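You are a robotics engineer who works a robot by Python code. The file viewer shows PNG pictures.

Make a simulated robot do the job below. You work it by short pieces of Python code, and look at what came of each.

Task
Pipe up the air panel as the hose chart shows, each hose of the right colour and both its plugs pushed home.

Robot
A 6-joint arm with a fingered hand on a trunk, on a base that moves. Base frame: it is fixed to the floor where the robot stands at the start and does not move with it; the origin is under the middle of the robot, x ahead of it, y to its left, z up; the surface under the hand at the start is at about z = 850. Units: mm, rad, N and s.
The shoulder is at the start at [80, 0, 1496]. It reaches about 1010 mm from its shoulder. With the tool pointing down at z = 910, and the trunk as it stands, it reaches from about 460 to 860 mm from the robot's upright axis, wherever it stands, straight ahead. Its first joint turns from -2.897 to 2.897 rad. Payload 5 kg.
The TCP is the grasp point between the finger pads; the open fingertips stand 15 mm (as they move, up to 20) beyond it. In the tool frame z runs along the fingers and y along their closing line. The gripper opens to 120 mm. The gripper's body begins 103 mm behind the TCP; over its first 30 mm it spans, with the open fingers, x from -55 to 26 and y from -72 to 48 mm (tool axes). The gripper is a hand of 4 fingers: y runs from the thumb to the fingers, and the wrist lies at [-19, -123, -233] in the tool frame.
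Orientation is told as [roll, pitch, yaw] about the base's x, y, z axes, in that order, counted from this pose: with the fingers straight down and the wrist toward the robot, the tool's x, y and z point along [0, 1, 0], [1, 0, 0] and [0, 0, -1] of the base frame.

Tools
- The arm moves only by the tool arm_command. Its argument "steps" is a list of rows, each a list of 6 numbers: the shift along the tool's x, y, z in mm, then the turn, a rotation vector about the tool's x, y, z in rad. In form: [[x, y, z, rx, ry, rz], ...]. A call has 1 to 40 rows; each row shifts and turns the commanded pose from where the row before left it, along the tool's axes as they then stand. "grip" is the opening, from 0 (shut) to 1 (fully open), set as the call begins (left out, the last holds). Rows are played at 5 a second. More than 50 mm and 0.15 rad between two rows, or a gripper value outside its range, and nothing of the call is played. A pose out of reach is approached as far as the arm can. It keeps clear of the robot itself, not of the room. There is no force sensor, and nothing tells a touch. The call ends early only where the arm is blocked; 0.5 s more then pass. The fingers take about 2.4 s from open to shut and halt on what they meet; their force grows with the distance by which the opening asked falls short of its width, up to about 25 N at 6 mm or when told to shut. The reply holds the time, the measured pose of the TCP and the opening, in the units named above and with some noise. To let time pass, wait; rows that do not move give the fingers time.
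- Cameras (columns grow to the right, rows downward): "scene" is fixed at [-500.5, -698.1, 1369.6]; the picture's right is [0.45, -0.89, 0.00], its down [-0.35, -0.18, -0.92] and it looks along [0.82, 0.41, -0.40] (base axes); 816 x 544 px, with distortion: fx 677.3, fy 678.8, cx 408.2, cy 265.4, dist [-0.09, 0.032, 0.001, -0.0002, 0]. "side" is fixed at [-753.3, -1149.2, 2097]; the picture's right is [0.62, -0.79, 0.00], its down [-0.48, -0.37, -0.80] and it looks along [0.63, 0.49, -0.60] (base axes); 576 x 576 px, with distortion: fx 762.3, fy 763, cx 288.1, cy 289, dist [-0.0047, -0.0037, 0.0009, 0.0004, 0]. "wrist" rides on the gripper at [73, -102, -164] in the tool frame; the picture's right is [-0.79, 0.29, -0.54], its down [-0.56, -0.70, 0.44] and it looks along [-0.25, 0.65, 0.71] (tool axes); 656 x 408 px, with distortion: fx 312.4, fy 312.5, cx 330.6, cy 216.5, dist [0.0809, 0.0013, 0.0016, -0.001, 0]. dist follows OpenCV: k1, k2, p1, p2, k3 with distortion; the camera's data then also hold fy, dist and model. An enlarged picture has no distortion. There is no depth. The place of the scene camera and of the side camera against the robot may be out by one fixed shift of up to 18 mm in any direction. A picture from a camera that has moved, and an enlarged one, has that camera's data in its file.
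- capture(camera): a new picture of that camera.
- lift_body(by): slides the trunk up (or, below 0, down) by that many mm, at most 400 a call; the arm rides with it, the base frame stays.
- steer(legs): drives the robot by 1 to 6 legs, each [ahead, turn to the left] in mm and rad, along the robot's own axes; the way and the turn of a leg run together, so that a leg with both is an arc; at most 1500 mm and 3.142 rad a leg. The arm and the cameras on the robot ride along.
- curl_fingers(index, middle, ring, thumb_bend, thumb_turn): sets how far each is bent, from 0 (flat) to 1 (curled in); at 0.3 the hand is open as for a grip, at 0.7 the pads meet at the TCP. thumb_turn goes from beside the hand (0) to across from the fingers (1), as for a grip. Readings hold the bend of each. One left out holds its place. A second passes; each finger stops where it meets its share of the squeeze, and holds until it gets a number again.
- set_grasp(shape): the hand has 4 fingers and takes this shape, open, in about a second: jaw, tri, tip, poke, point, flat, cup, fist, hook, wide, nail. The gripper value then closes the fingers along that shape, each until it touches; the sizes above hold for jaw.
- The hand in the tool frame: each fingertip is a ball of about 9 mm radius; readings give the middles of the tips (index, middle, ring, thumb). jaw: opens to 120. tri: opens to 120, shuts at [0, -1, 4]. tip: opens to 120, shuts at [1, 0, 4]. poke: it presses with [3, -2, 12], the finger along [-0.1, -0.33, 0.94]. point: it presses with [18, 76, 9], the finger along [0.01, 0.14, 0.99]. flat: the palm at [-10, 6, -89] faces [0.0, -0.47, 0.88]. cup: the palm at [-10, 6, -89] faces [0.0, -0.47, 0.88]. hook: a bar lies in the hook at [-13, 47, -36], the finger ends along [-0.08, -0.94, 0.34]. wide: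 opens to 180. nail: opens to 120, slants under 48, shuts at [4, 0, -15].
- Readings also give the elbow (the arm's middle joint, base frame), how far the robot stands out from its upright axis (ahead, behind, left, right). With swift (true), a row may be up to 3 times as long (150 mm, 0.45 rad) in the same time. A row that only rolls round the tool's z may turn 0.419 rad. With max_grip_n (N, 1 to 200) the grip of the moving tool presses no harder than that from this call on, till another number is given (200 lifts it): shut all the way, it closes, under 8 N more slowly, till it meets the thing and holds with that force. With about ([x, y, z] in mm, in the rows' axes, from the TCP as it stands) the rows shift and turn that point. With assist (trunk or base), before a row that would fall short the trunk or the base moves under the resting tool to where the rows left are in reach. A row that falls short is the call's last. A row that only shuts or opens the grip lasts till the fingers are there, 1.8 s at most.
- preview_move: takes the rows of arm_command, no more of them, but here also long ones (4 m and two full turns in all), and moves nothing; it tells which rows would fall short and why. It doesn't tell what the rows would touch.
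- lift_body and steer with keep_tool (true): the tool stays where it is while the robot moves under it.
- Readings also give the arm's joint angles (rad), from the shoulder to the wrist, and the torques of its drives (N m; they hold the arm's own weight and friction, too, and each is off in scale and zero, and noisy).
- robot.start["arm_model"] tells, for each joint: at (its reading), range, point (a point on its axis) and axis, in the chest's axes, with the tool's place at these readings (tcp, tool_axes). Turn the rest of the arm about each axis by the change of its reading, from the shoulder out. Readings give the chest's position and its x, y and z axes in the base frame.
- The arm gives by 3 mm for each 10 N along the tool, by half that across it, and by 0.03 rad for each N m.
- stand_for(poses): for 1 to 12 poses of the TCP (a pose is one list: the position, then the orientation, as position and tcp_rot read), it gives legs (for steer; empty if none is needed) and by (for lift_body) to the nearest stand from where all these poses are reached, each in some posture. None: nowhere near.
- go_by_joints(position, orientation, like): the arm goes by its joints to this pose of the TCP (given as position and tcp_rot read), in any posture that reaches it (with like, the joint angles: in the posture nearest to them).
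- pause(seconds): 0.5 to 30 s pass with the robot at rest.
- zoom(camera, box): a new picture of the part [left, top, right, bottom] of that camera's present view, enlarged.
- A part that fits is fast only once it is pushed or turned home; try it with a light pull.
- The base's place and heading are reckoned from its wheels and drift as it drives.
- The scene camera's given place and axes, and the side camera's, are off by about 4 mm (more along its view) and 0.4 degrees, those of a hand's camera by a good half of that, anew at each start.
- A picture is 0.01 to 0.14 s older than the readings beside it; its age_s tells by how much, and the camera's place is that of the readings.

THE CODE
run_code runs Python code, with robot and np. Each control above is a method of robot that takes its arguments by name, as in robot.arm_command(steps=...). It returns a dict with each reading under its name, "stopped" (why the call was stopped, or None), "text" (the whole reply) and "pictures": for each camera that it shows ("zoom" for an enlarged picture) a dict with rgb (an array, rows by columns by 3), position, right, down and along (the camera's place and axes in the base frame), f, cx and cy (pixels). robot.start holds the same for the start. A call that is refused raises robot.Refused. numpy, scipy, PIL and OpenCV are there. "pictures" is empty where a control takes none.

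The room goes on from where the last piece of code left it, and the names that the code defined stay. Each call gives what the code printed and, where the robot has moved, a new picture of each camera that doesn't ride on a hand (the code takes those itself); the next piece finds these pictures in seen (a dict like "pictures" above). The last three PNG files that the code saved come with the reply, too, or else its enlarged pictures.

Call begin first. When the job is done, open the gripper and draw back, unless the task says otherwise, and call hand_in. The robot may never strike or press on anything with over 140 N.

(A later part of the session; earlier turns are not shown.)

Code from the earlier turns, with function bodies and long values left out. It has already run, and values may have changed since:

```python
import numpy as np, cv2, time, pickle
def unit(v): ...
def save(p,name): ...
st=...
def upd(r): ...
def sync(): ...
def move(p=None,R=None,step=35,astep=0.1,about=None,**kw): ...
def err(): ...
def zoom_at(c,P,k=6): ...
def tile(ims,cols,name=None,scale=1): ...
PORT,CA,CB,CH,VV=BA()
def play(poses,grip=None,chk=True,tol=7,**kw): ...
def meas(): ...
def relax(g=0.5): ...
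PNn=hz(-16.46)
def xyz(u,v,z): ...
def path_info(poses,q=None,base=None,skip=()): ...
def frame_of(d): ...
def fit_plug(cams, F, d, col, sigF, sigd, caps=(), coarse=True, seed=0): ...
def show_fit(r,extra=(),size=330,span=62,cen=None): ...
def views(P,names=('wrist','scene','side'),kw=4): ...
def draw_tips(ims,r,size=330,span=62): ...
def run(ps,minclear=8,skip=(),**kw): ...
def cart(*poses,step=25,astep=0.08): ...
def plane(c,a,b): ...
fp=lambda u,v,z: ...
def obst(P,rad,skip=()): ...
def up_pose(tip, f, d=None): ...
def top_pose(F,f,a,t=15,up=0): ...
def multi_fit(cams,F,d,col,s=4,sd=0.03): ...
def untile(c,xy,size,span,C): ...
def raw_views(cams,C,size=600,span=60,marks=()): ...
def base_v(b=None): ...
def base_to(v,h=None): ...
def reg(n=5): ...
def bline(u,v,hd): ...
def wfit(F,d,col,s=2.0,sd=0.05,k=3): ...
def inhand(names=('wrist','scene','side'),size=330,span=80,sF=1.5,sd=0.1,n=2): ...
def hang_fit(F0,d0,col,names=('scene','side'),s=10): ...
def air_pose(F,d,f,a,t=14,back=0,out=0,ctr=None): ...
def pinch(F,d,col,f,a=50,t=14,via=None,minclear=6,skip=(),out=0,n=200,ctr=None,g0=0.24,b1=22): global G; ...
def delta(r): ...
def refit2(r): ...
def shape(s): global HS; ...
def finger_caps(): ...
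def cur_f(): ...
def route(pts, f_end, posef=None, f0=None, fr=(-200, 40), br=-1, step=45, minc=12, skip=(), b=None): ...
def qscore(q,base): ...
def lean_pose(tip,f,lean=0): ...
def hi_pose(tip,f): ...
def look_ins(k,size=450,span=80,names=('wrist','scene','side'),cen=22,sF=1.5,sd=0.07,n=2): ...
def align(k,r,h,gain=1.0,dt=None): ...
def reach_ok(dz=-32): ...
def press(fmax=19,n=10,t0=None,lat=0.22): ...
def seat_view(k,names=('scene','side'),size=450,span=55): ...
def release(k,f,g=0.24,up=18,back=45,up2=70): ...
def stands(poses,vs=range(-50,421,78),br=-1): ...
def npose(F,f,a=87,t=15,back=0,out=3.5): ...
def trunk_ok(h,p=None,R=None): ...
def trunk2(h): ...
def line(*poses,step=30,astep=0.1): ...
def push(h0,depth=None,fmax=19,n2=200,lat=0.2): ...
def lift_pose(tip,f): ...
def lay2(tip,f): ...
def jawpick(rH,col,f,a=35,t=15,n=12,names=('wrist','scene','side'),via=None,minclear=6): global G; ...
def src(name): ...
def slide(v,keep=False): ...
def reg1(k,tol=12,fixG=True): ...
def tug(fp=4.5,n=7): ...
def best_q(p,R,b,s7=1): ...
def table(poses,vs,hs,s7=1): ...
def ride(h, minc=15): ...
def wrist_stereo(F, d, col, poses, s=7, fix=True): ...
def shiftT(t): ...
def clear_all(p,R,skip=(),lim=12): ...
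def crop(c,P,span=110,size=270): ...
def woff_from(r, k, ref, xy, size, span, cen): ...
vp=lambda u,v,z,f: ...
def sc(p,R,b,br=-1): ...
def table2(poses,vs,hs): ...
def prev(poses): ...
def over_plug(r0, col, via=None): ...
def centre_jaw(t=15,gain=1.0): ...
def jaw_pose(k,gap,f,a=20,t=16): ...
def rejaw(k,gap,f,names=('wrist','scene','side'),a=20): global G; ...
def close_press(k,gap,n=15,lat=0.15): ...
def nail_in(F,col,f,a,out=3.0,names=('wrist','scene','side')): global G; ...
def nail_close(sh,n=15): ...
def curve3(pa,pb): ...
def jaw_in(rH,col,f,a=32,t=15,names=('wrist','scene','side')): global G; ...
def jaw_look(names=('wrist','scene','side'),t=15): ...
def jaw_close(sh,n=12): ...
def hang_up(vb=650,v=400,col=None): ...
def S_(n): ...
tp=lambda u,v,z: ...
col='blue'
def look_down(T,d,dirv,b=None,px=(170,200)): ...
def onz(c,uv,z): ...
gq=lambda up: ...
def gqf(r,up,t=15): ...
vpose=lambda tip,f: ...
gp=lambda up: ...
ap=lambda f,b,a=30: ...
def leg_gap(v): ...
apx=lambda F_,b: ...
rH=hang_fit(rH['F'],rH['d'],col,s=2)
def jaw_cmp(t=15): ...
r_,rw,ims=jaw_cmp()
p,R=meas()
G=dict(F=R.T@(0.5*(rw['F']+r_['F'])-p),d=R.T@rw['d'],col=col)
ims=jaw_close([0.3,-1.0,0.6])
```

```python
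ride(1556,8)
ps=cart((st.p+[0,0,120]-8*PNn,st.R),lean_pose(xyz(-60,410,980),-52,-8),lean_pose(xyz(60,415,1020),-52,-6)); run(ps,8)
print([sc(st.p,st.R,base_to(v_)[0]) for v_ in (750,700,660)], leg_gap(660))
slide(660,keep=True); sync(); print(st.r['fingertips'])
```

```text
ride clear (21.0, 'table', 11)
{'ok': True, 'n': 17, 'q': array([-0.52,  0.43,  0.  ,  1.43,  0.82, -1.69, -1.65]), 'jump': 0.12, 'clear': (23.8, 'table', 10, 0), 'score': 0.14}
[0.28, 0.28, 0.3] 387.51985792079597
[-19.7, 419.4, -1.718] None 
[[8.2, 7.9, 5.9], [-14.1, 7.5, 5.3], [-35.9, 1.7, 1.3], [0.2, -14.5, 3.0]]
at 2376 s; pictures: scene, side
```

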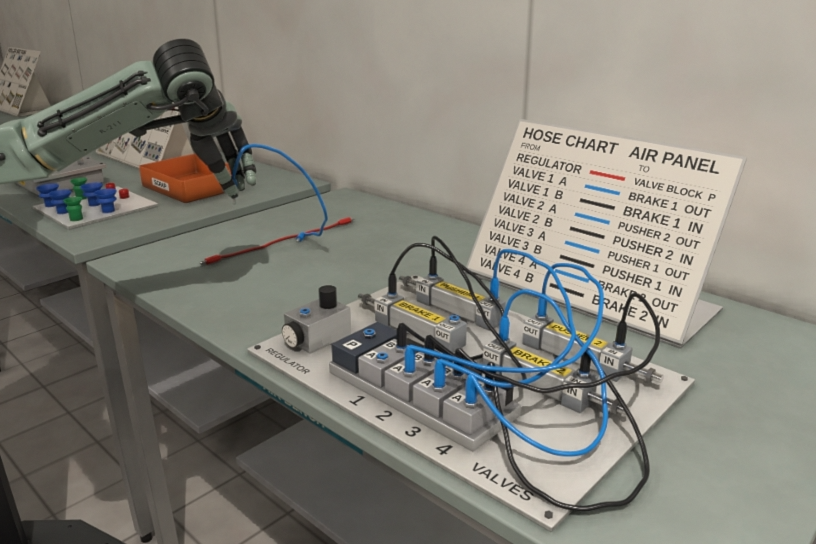

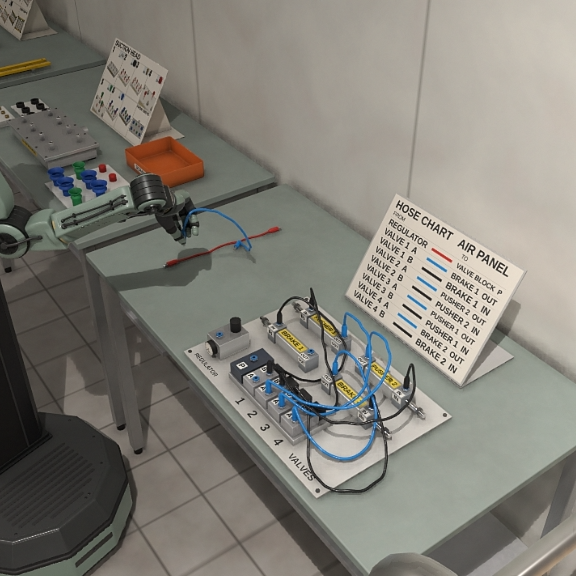

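```python
run(route([xyz(125,420,1100),xyz(150,410,1200),xyz(150,385,1340)],-100,hi_pose)); print(st.r['fingertips'],st.r['gripper_width'])
```

```text
route f [-50, -60, -70, -80, -90, -100, -100, -100, -100, -100, -100] min 0.25
{'ok': True, 'n': 25, 'q': array([-1.23,  0.5 ,  0.  ,  2.27, -0.42, -1.69, -0.84]), 'jump': 0.09, 'clear': (193.2, 'table', 1, 0), 'score': 0.27}
[[8.8, 6.2, 6.2], [-14.0, 7.5, 4.8], [-35.9, 1.7, 1.3], [0.1, -14.1, 3.3]] 0.0
at 2386 s; pictures: scene, side
```

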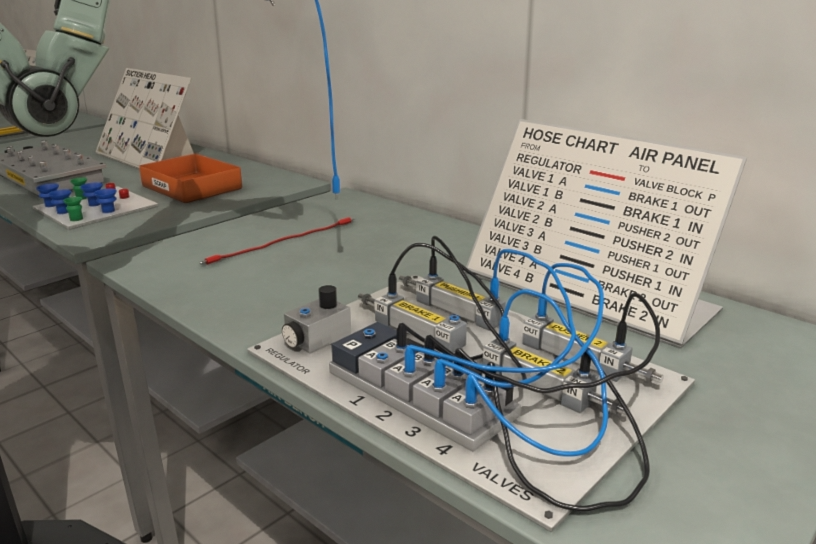

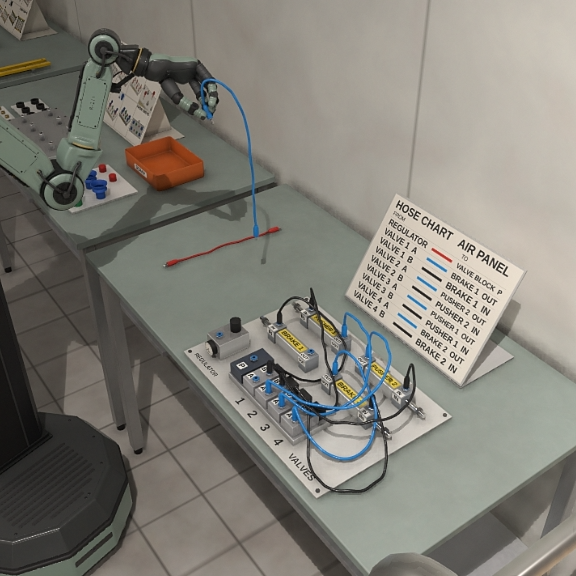

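```python
r=wfit(st.p+st.R@G['F'],st.R@unit(G['d']),col,sd=0.1); p,R=meas(); print(R.T@(r['F']-p),R.T@r['d'],r['q'])
z2=zoom_at('side',st.p,6)
upd(robot.pause(seconds=0.5)); print(st.r['fingertips'],st.r['gripper_width'],st.r['bend'])
tile(show_fit(r,size=576,span=70)+[z2],2,'a.png')
```

```text
[ 1.01 -3.84 19.11] [ 0.25 -0.12  0.96] [(56, 57)]
[[8.8, 6.2, 6.2], [-14.3, 7.8, 4.3], [-35.9, 1.7, 1.3], [0.1, -13.4, 2.9]] 0.0 [0.69, 0.7, 0.71, 0.67, 1.0]
at 2392 s; pictures: scene, side, a.png
```

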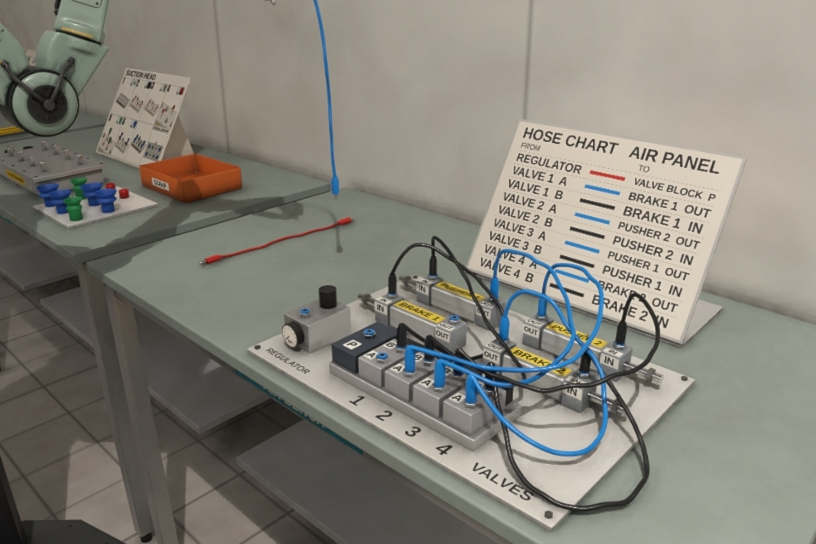

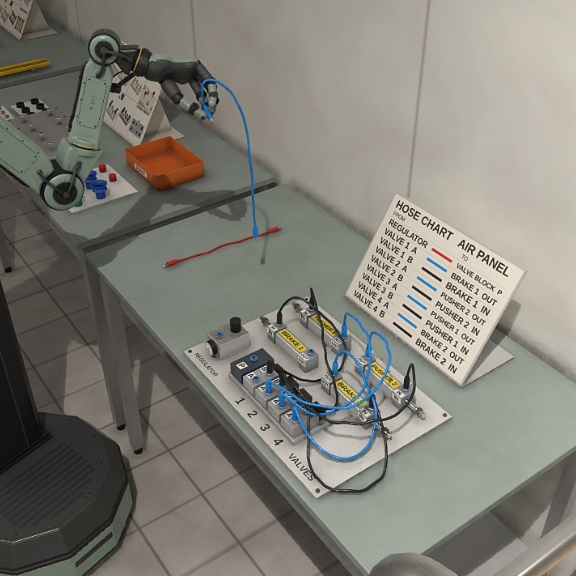

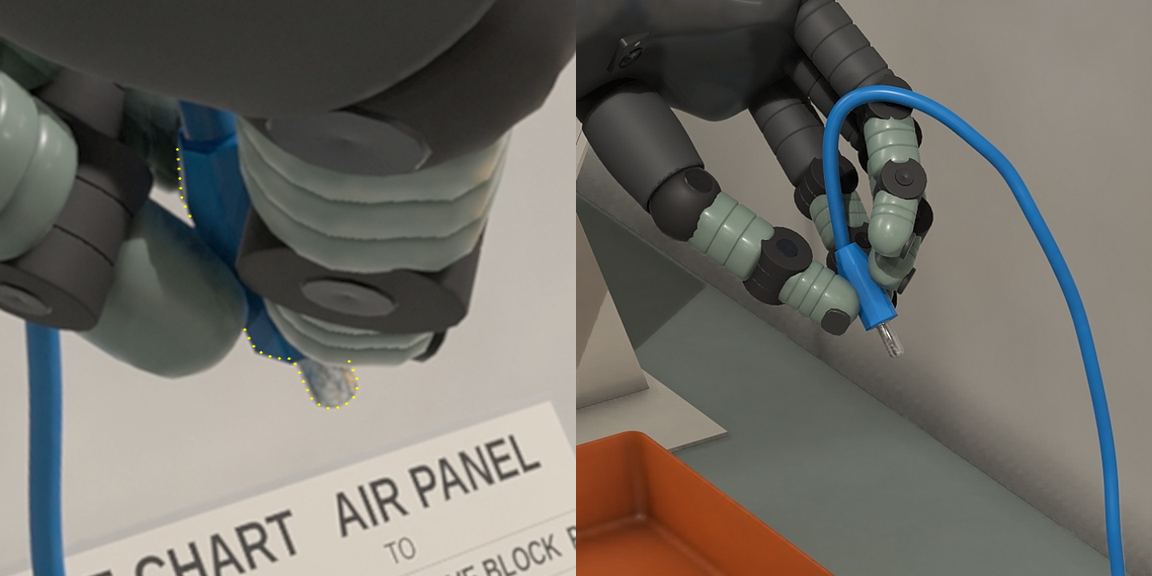

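```python
G['F']=R.T@(r['F']-p); G['d']=R.T@r['d']; k='B1OUT'
ps=route([xyz(70,470,1320),xyz(50,460,1210),xyz(65,310,1170),xyz(85,170,1125)],-155,hi_pose); run(ps); print(st.r['fingertips'])
```

```text
route f [-95, -115, -115, -115, -115, -115, -125, -125, -125, -135, -145, -155, -155, -155, -155] min 0.05
{'ok': True, 'n': 31, 'q': array([-0.86,  0.46,  0.  ,  1.69, -0.6 , -1.48,  0.05]), 'jump': 0.07, 'clear': (202.1, 'box4', 1, 30), 'score': 0.05}
[[6.8, 1.4, 5.1], [-15.3, 8.8, 6.0], [-35.9, 1.7, 1.3], [-0.4, -11.1, 3.3]]
at 2402 s; pictures: scene, side
```

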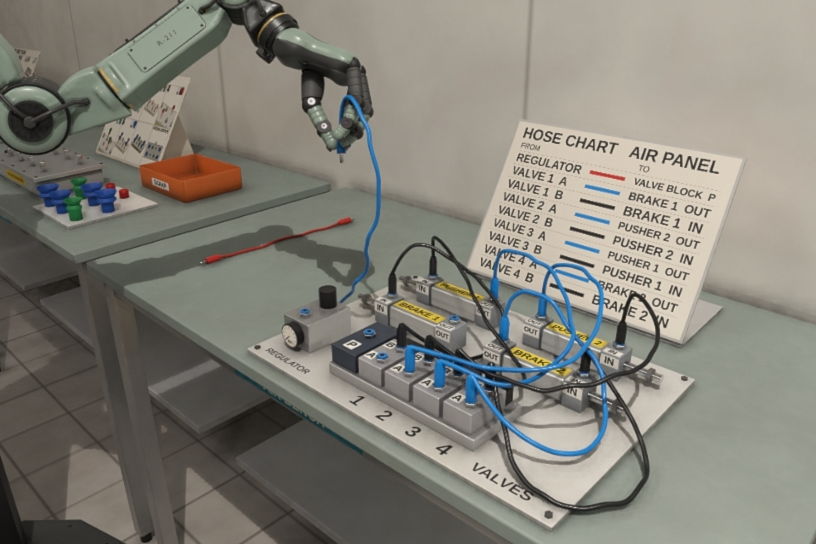

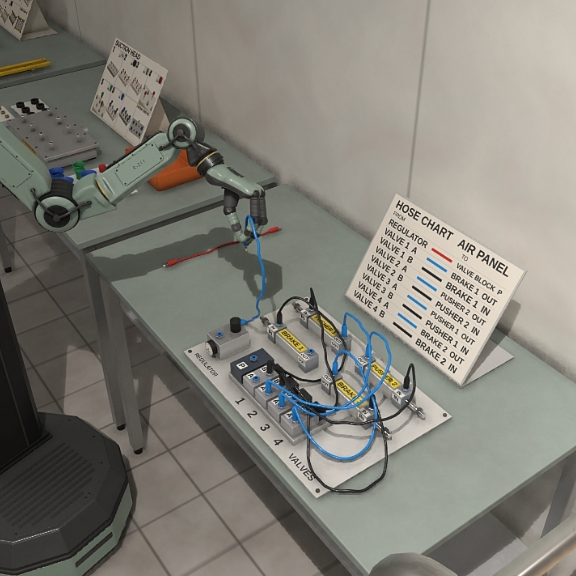

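```python
ps=cart(hi_pose(xyz(110,300,1080),-140),hi_pose(xyz(130,430,960),-125),hi_pose(xyz(130,450,880),-125),step=40,astep=0.12)
i_=path_info(ps); print(i_)
if i_['ok'] and i_['clear'][0]>10:
    play(ps,grip=0,max_grip_n=5); print(st.r['fingertips'])
z1=zoom_at('scene',st.p,4); save(z1,'a.png')
```

```text
{'ok': True, 'n': 12, 'q': array([-1.23,  0.08,  0.  ,  1.54, -0.44, -0.93,  0.28]), 'margin': 0.53, 'jump': 0.08, 'clear': (47.9, 'table', 1, 11), 'sing': 0.93, 'score': 0.41}
[[8.3, 0.7, 4.4], [-14.9, 8.9, 8.4], [-35.0, 2.8, 0.4], [1.0, -12.8, 3.9]]
at 2405 s; pictures: scene, side, a.png
```

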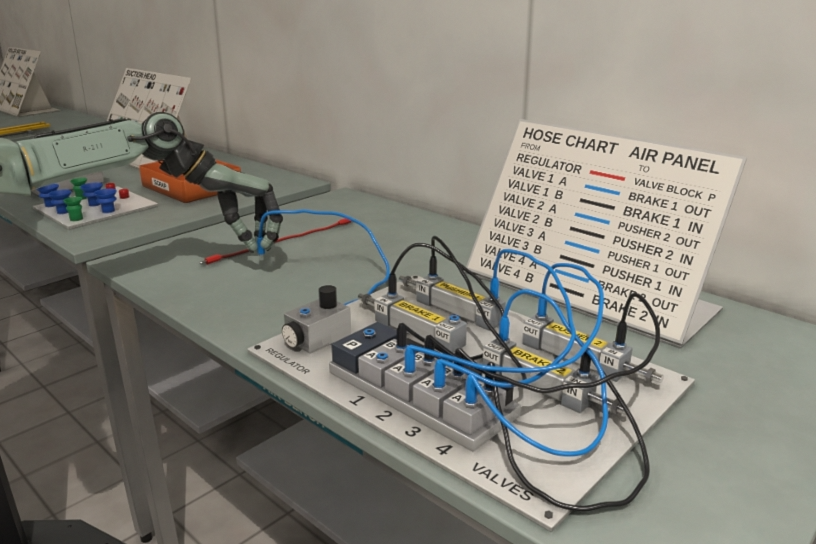

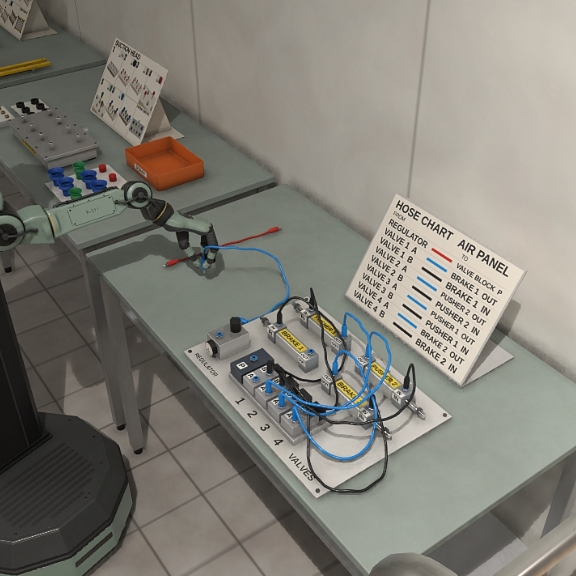

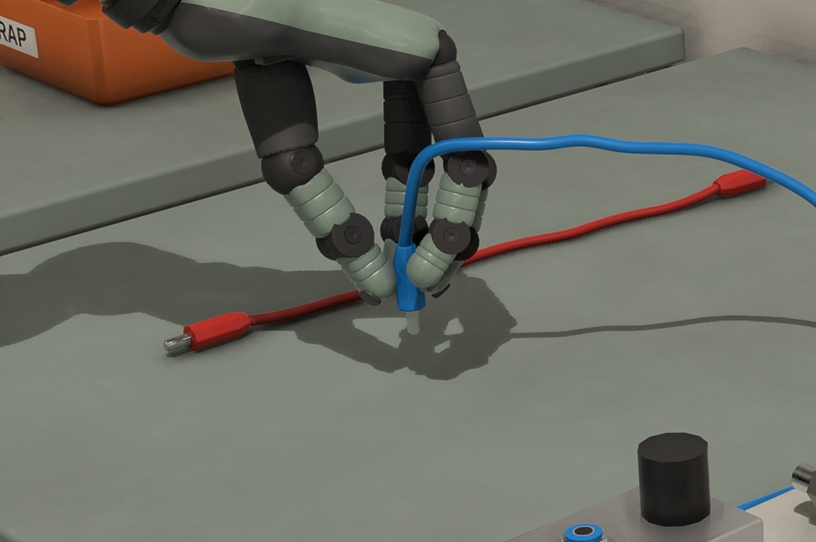

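```python
move(st.p+[0,0,-20],step=10)
ims=[]
for i in range(3):
    im=inhand(('wrist','scene','side'),sd=0.08,sF=2.0,size=400); print('centre',G['F']-15*unit(G['d']),st.r['fingertips'],st.r['bend'],st.r['time'])
    if i in (0,2): ims+=im
    upd(robot.pause(seconds=2.0))
tile(ims,3,'a.png')
```

```text
G [ 0.74 -3.45 14.31] a 15.5 yaw -5.4 [(26, 31), (41, 85), (30, 60)] w 0.0
centre [-3.24 -2.05 -0.08] [[8.3, 0.7, 4.4], [-14.8, 9.3, 6.8], [-35.0, 2.8, 0.4], [1.0, -12.8, 3.9]] [0.71, 0.68, 0.71, 0.7, 1.0] 2405.7
G [ 0.57 -3.63 13.54] a 16.3 yaw -5.7 [(28, 32), (49, 89), (27, 59)] w 0.0
centre [-3.63 -2.14 -0.78] [[8.3, 0.7, 4.4], [-14.8, 9.3, 6.8], [-35.0, 2.8, 0.4], [1.0, -12.8, 3.9]] [0.71, 0.68, 0.71, 0.7, 1.0] 2408.1
G [ 0.62 -3.85 13.58] a 16.4 yaw -6.1 [(29, 32), (41, 90), (32, 58)] w 0.0
centre [-3.6  -2.26 -0.72] [[8.3, 0.7, 4.4], [-14.8, 9.3, 6.8], [-35.0, 2.8, 0.4], [1.0, -12.8, 3.9]] [0.71, 0.68, 0.71, 0.7, 1.0] 2410.1
at 2412 s; pictures: scene, side, a.png
```

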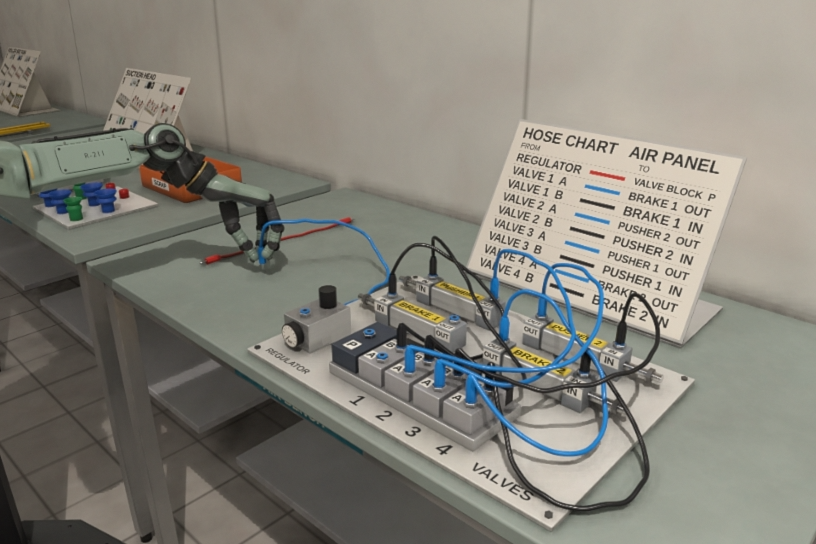

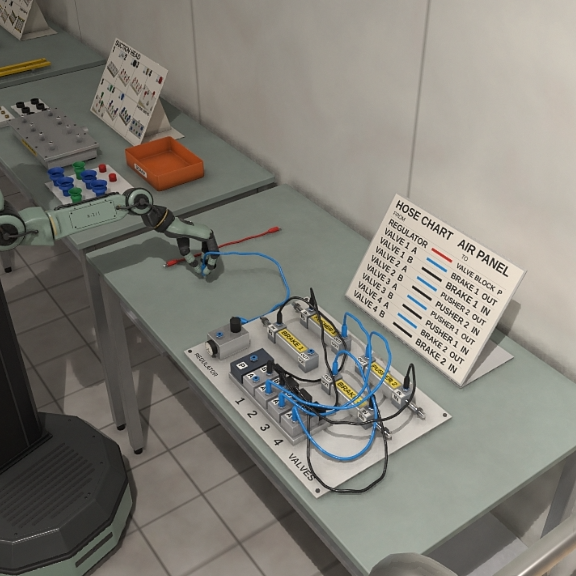

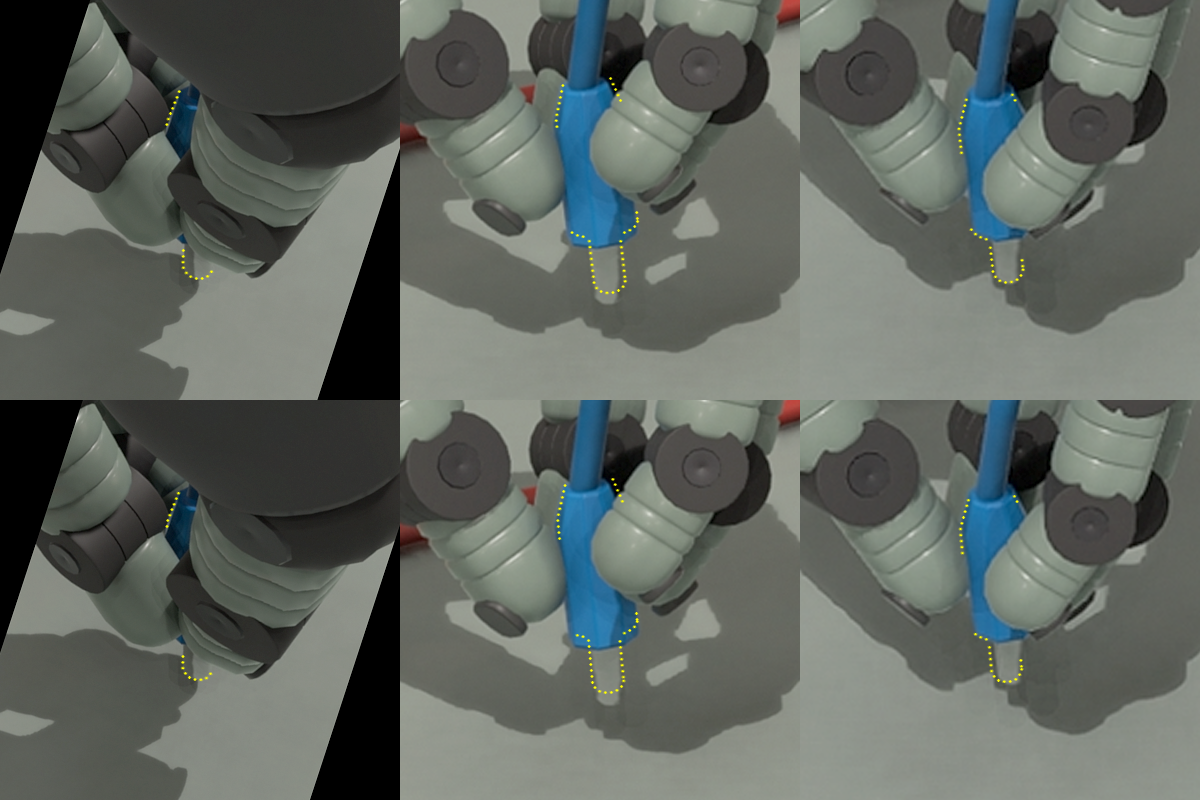

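```python
print([sc(st.p+[0,0,40],st.R,base_to(v_)[0]) for v_ in (660,600,550,500,470)],[sc(*up_pose(PORT[k]+[0,0,-14],-155),base_to(v_)[0]) for v_ in (550,520,500,470)])
ps=route([xyz(150,390,900)],-125,hi_pose); run(ps)
print([sc(st.p,st.R,base_to(v_)[0]) for v_ in (660,600,550,500)])
slide(500,keep=True); sync(); print(st.r['fingertips'],st.r['time'])
```

```text
[0.41, 0.34, 0.3, 0.27, 0.25] [0.48, 0.63, 0.68, 0.61]
route f [-125, -125, -125] min 0.25
{'ok': True, 'n': 4, 'q': array([-1.11,  0.16,  0.  ,  1.48, -0.38, -0.92,  0.13]), 'jump': 0.06, 'clear': (36.6, 'table', 1, 0), 'score': 0.44}
[0.53, 0.42, 0.36, 0.31]
[-45.8, 260.5, -1.727] None 
[[8.3, 0.7, 4.4], [-14.8, 9.3, 6.8], [-35.0, 2.8, 0.4], [1.0, -12.8, 3.9]] 2417.4
at 2417 s; pictures: scene, side
```

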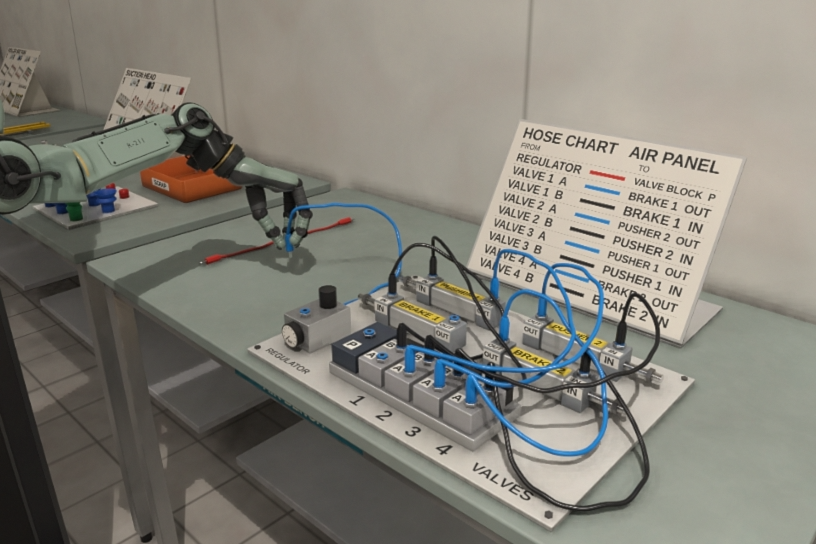

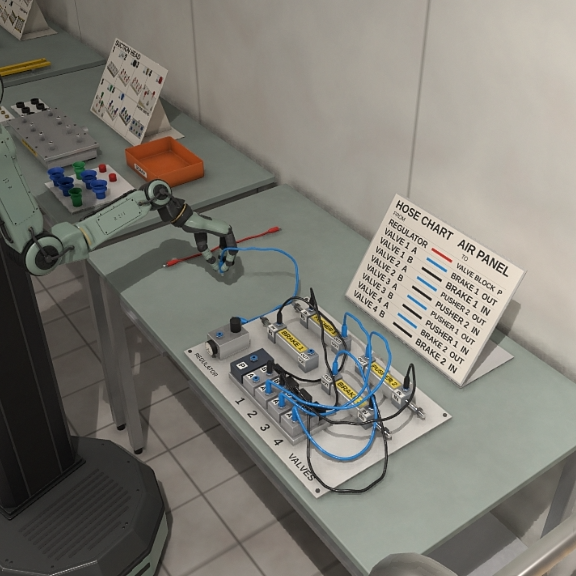

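```python
ps=route([xyz(110,350,1150),xyz(50,220,1190),xyz(50,80,1150),xyz(110,20,1070),xyz(150,10,1010)],-160,hi_pose); run(ps); print(st.r['fingertips'])
t=reg1(k,tol=30,fixG=False)
r,ims=look_ins(k,span=190,cen=65,sF=3); tile(ims,3,'a.png')
```

```text
route f [-130, -130, -130, -130, -130, -130, -120, -120, -130, -130, -130, -140, -140, -150, -160, -160, -160, -160, -160, -160] min 0.20
{'ok': True, 'n': 39, 'q': array([-0.82,  0.43,  0.  ,  1.41, -0.54, -1.24,  0.36]), 'jump': 0.08, 'clear': (85.4, 'table', 1, 0), 'score': 0.21}
[[7.7, -1.0, 2.8], [-14.6, 8.9, 6.7], [-35.0, 2.8, 0.4], [1.7, -11.4, 3.4]]
reg1 shift [19.88  6.6   0.  ]
woff [-0.02  0.    0.  ] True tip-port [ 6.33  4.2  96.85] d [-0.09 -0.05 -0.99] [(9, 17), (77, 82), (40, 43)] G [-2.64 -0.84 20.4 ] a 10.9 yaw -5.0 w 0.0
at 2429 s; pictures: scene, side, a.png
```

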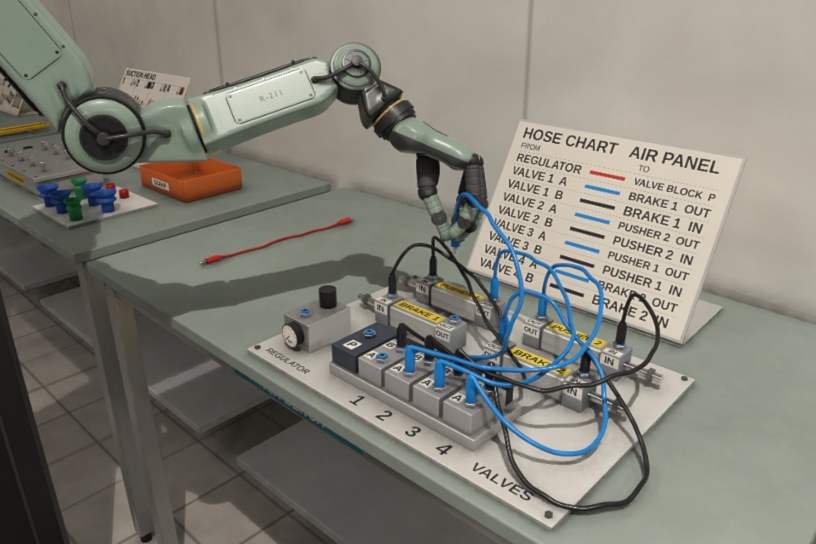

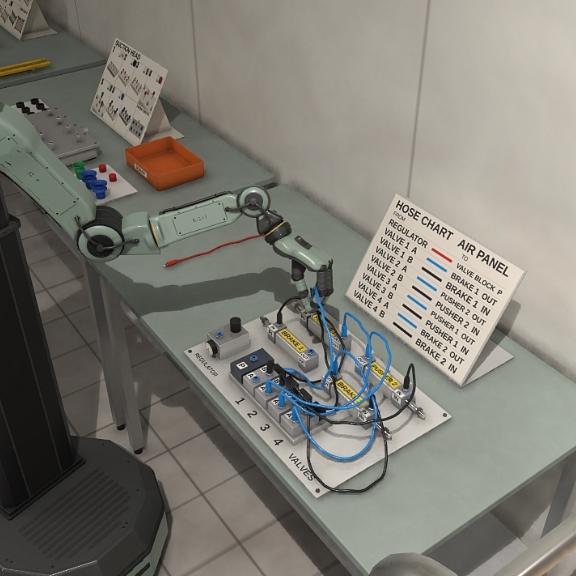

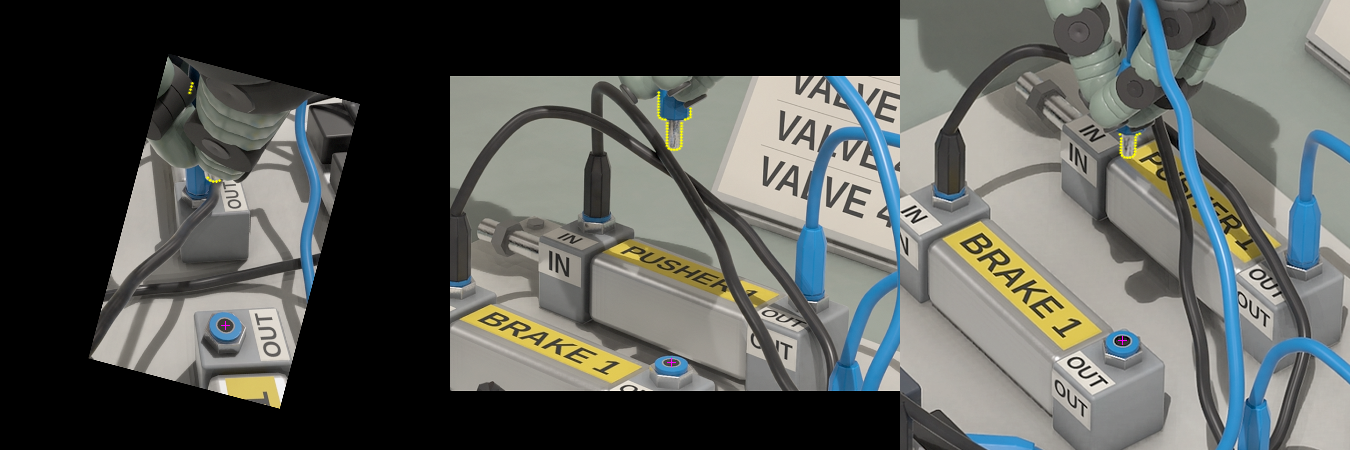

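```python
align(k,r,24,gain=0.7); relax(0.5); r,ims=look_ins(k,span=90,cen=24)
good=lambda r:sum(a for a,b in r['q'][1:])>0.6*sum(b for a,b in r['q'][1:])
print(st.r['fingertips'])
if good(r):
    align(k,r,6,gain=0.8); relax(0.5); r,ims2=look_ins(k,span=60,cen=12); ims+=ims2; print(st.r['fingertips'])
tile(ims,3,'a.png')
```

```text
woff [-0.03 -0.76  0.58] True tip-port [-0.03 -0.03 24.37] d [-0.06  0.   -1.  ] [(11, 11), (63, 64), (23, 30)] G [-1.68  1.19 20.44] a 9.3 yaw -6.6 w 0.0
[[8.2, 0.1, 4.3], [-15.2, 8.4, 6.7], [-35.0, 2.8, 0.4], [1.7, -11.4, 3.4]]
woff [-0.03 -0.76  0.58] False tip-port [0.53 0.8  6.3 ] d [ 0.03  0.05 -1.  ] [(9, 19), (54, 56), (14, 23)] G [-1.69  0.95 20.12] a 13.3 yaw -8.4 w 0.0
[[8.2, 0.1, 4.3], [-15.2, 8.4, 6.7], [-35.0, 2.8, 0.4], [0.6, -11.5, 3.8]]
at 2441 s; pictures: scene, side, a.png
```

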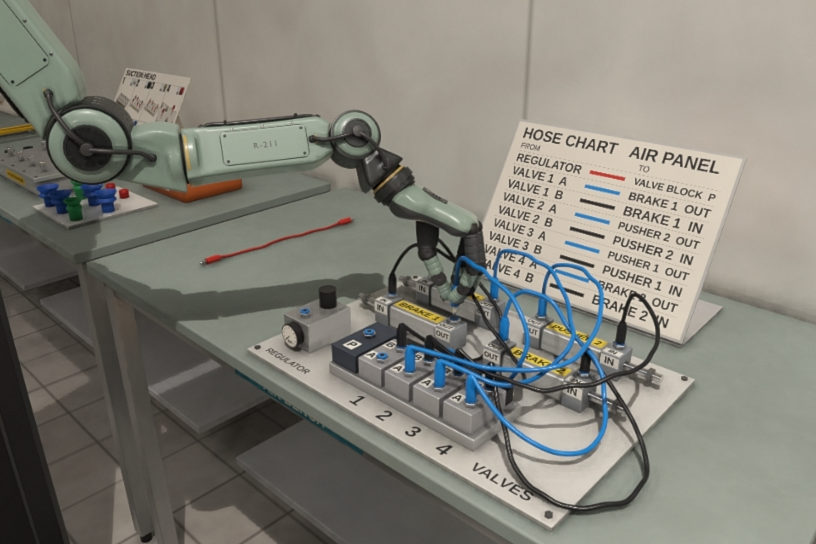

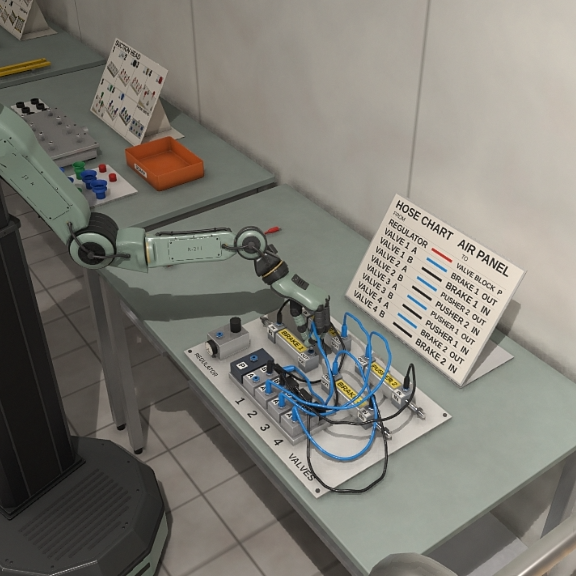

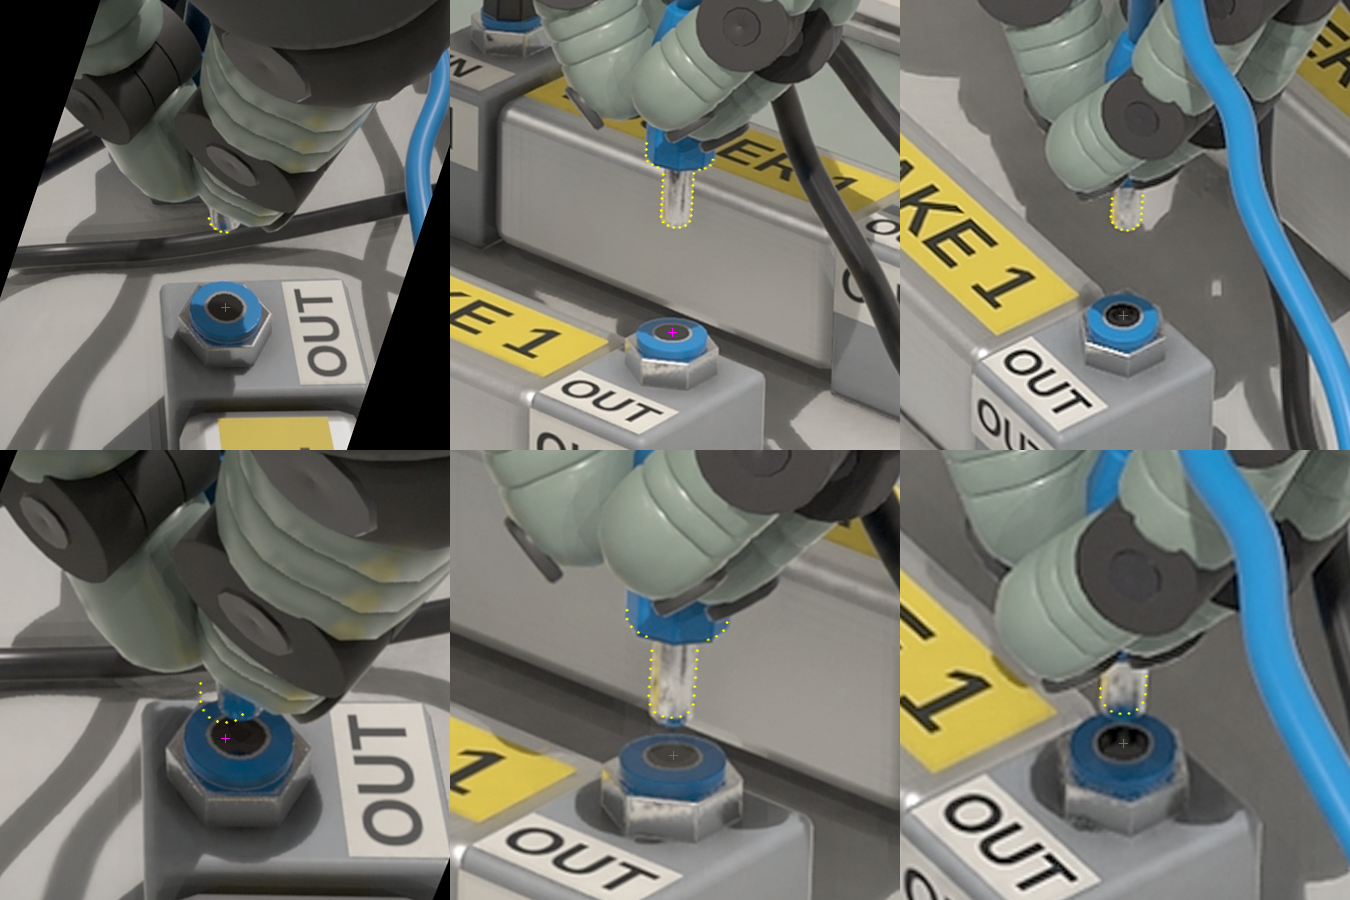

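```python
ok=push(5.3,n2=14,lat=0.15); print(ok,err(),st.r['fingertips']); ims=seat_view(k,names=('wrist','scene','side')); tile(ims,3,'a.png')
```

```text
-1.6:1(0,0) 0.7:-0(0,-0) 2.0:-0(1,-0) 3.2:3(-0,1) 3.9:4(1,1) 4.2:7(1,2) 6.9:5(1,1) 7.3:7(0,1) 7.7:10(0,2) 10.4:12(-0,3) 10.7:14(-2,2) 10.9:15(-2,3) 10.0:17(-1,4) w 0.0
False [ 0.06  0.01  9.63 -9.89 -0.53  1.84] [[7.6, -1.7, 2.9], [-16.6, 7.6, 6.7], [-35.0, 2.8, 0.4], [0.3, -10.3, 3.3]]
at 2453 s; pictures: scene, side, a.png
```

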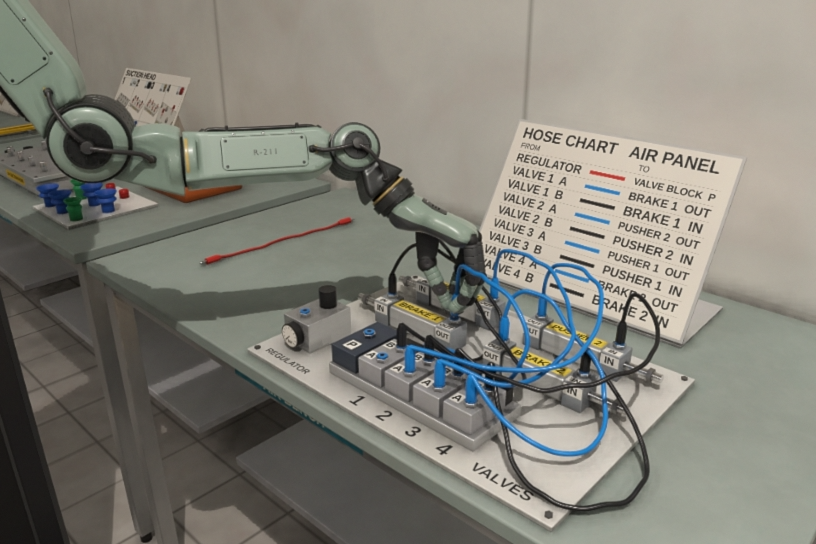

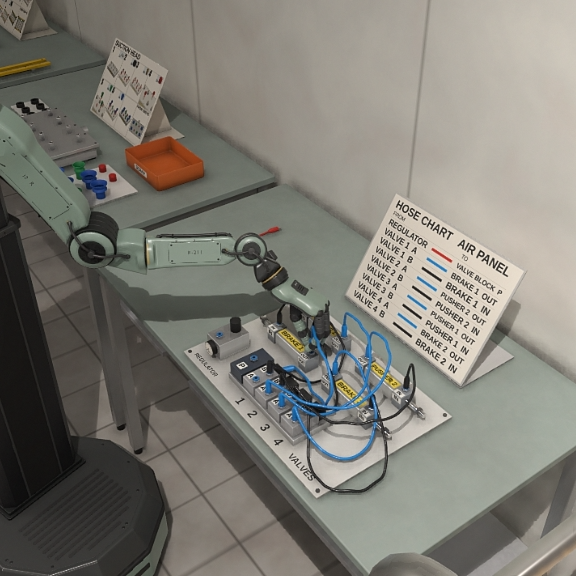

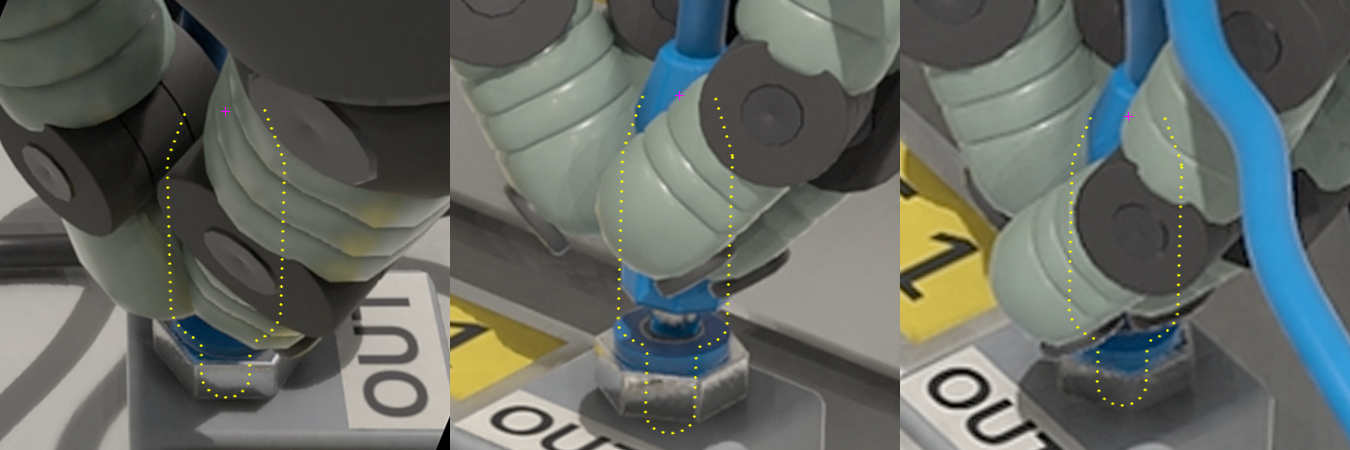

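```python
S_('jaw_pose')
ims=rejaw(k,5.2,-160); ims+=seat_view(k); tile(ims,3,'a.png')
```

```text
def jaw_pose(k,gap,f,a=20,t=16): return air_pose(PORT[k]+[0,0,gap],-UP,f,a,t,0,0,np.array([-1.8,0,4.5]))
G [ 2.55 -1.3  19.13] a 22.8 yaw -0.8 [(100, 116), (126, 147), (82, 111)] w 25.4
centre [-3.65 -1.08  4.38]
at 2457 s; pictures: scene, side, a.png
```

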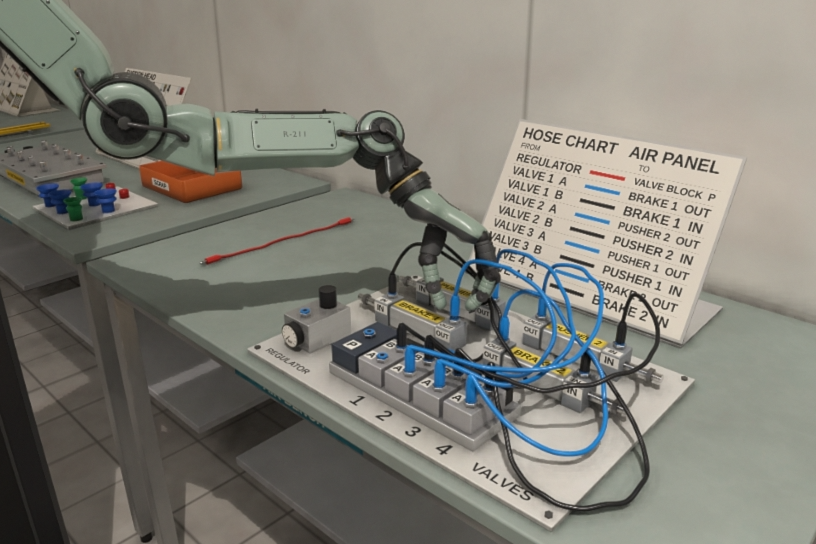

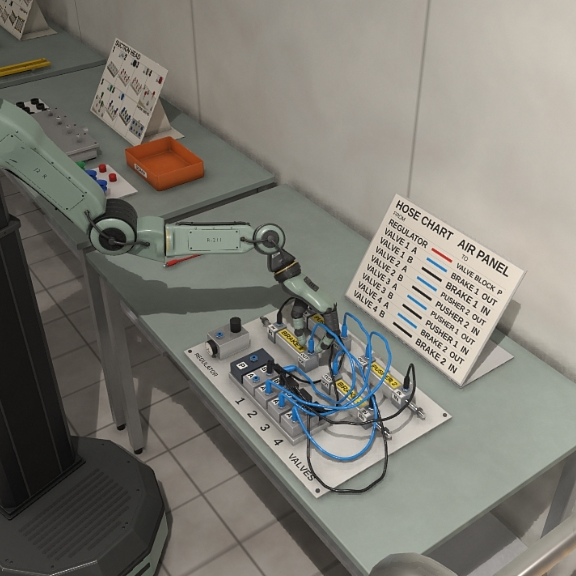

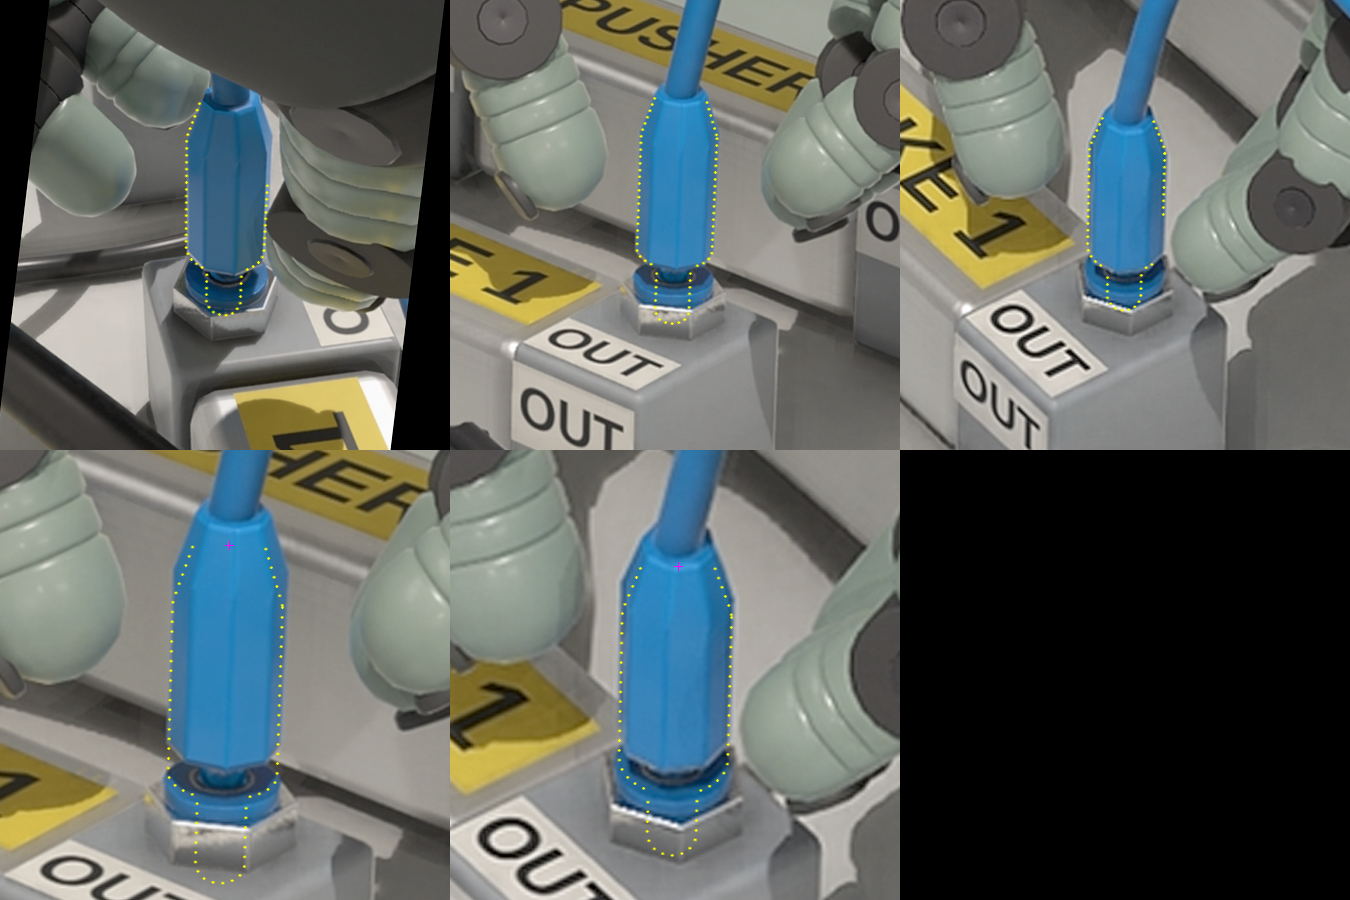

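```python
move(st.p+st.R@np.array([-1.6,-1.0,0]),step=4); relax(0.5)
close_press(k,4.7); ims=seat_view(k,names=('wrist','scene','side')); tile(ims,3,'a.png')
```

```text
[ 0.55 -0.86  0.05] [[9.2, 10.0, 5.7], [-13.4, 7.4, 5.6], [-35.2, 3.3, -0.1], [-0.6, -12.6, 3.6]]
[(0.2, 2.9, 0.4, -0.1), (0.3, 4.1, 1.3, 0.8), (0.6, 6.7, 1.0, 0.5), (1.6, 8.5, 1.7, 1.6), (1.4, 9.4, 1.0, 0.7), (1.8, 11.8, 1.1, 2.2), (3.5, 13.3, 1.1, 2.5), (3.7, 14.2, 0.7, 2.7), (5.6, 11.5, 1.3, 2.5), (6.1, 10.8, 1.0, 1.5), (7.2, 14.2, 0.5, 3.1), (7.4, 15.9, -0.0, 3.3)]
[ 1.69 -1.17  8.81 -7.9  -4.59  0.17] [[7.4, 9.0, 4.5], [-14.7, 8.9, 3.8], [-35.9, 2.5, 0.2], [-2.1, -13.0, 3.2]]
at 2467 s; pictures: scene, side, a.png
```

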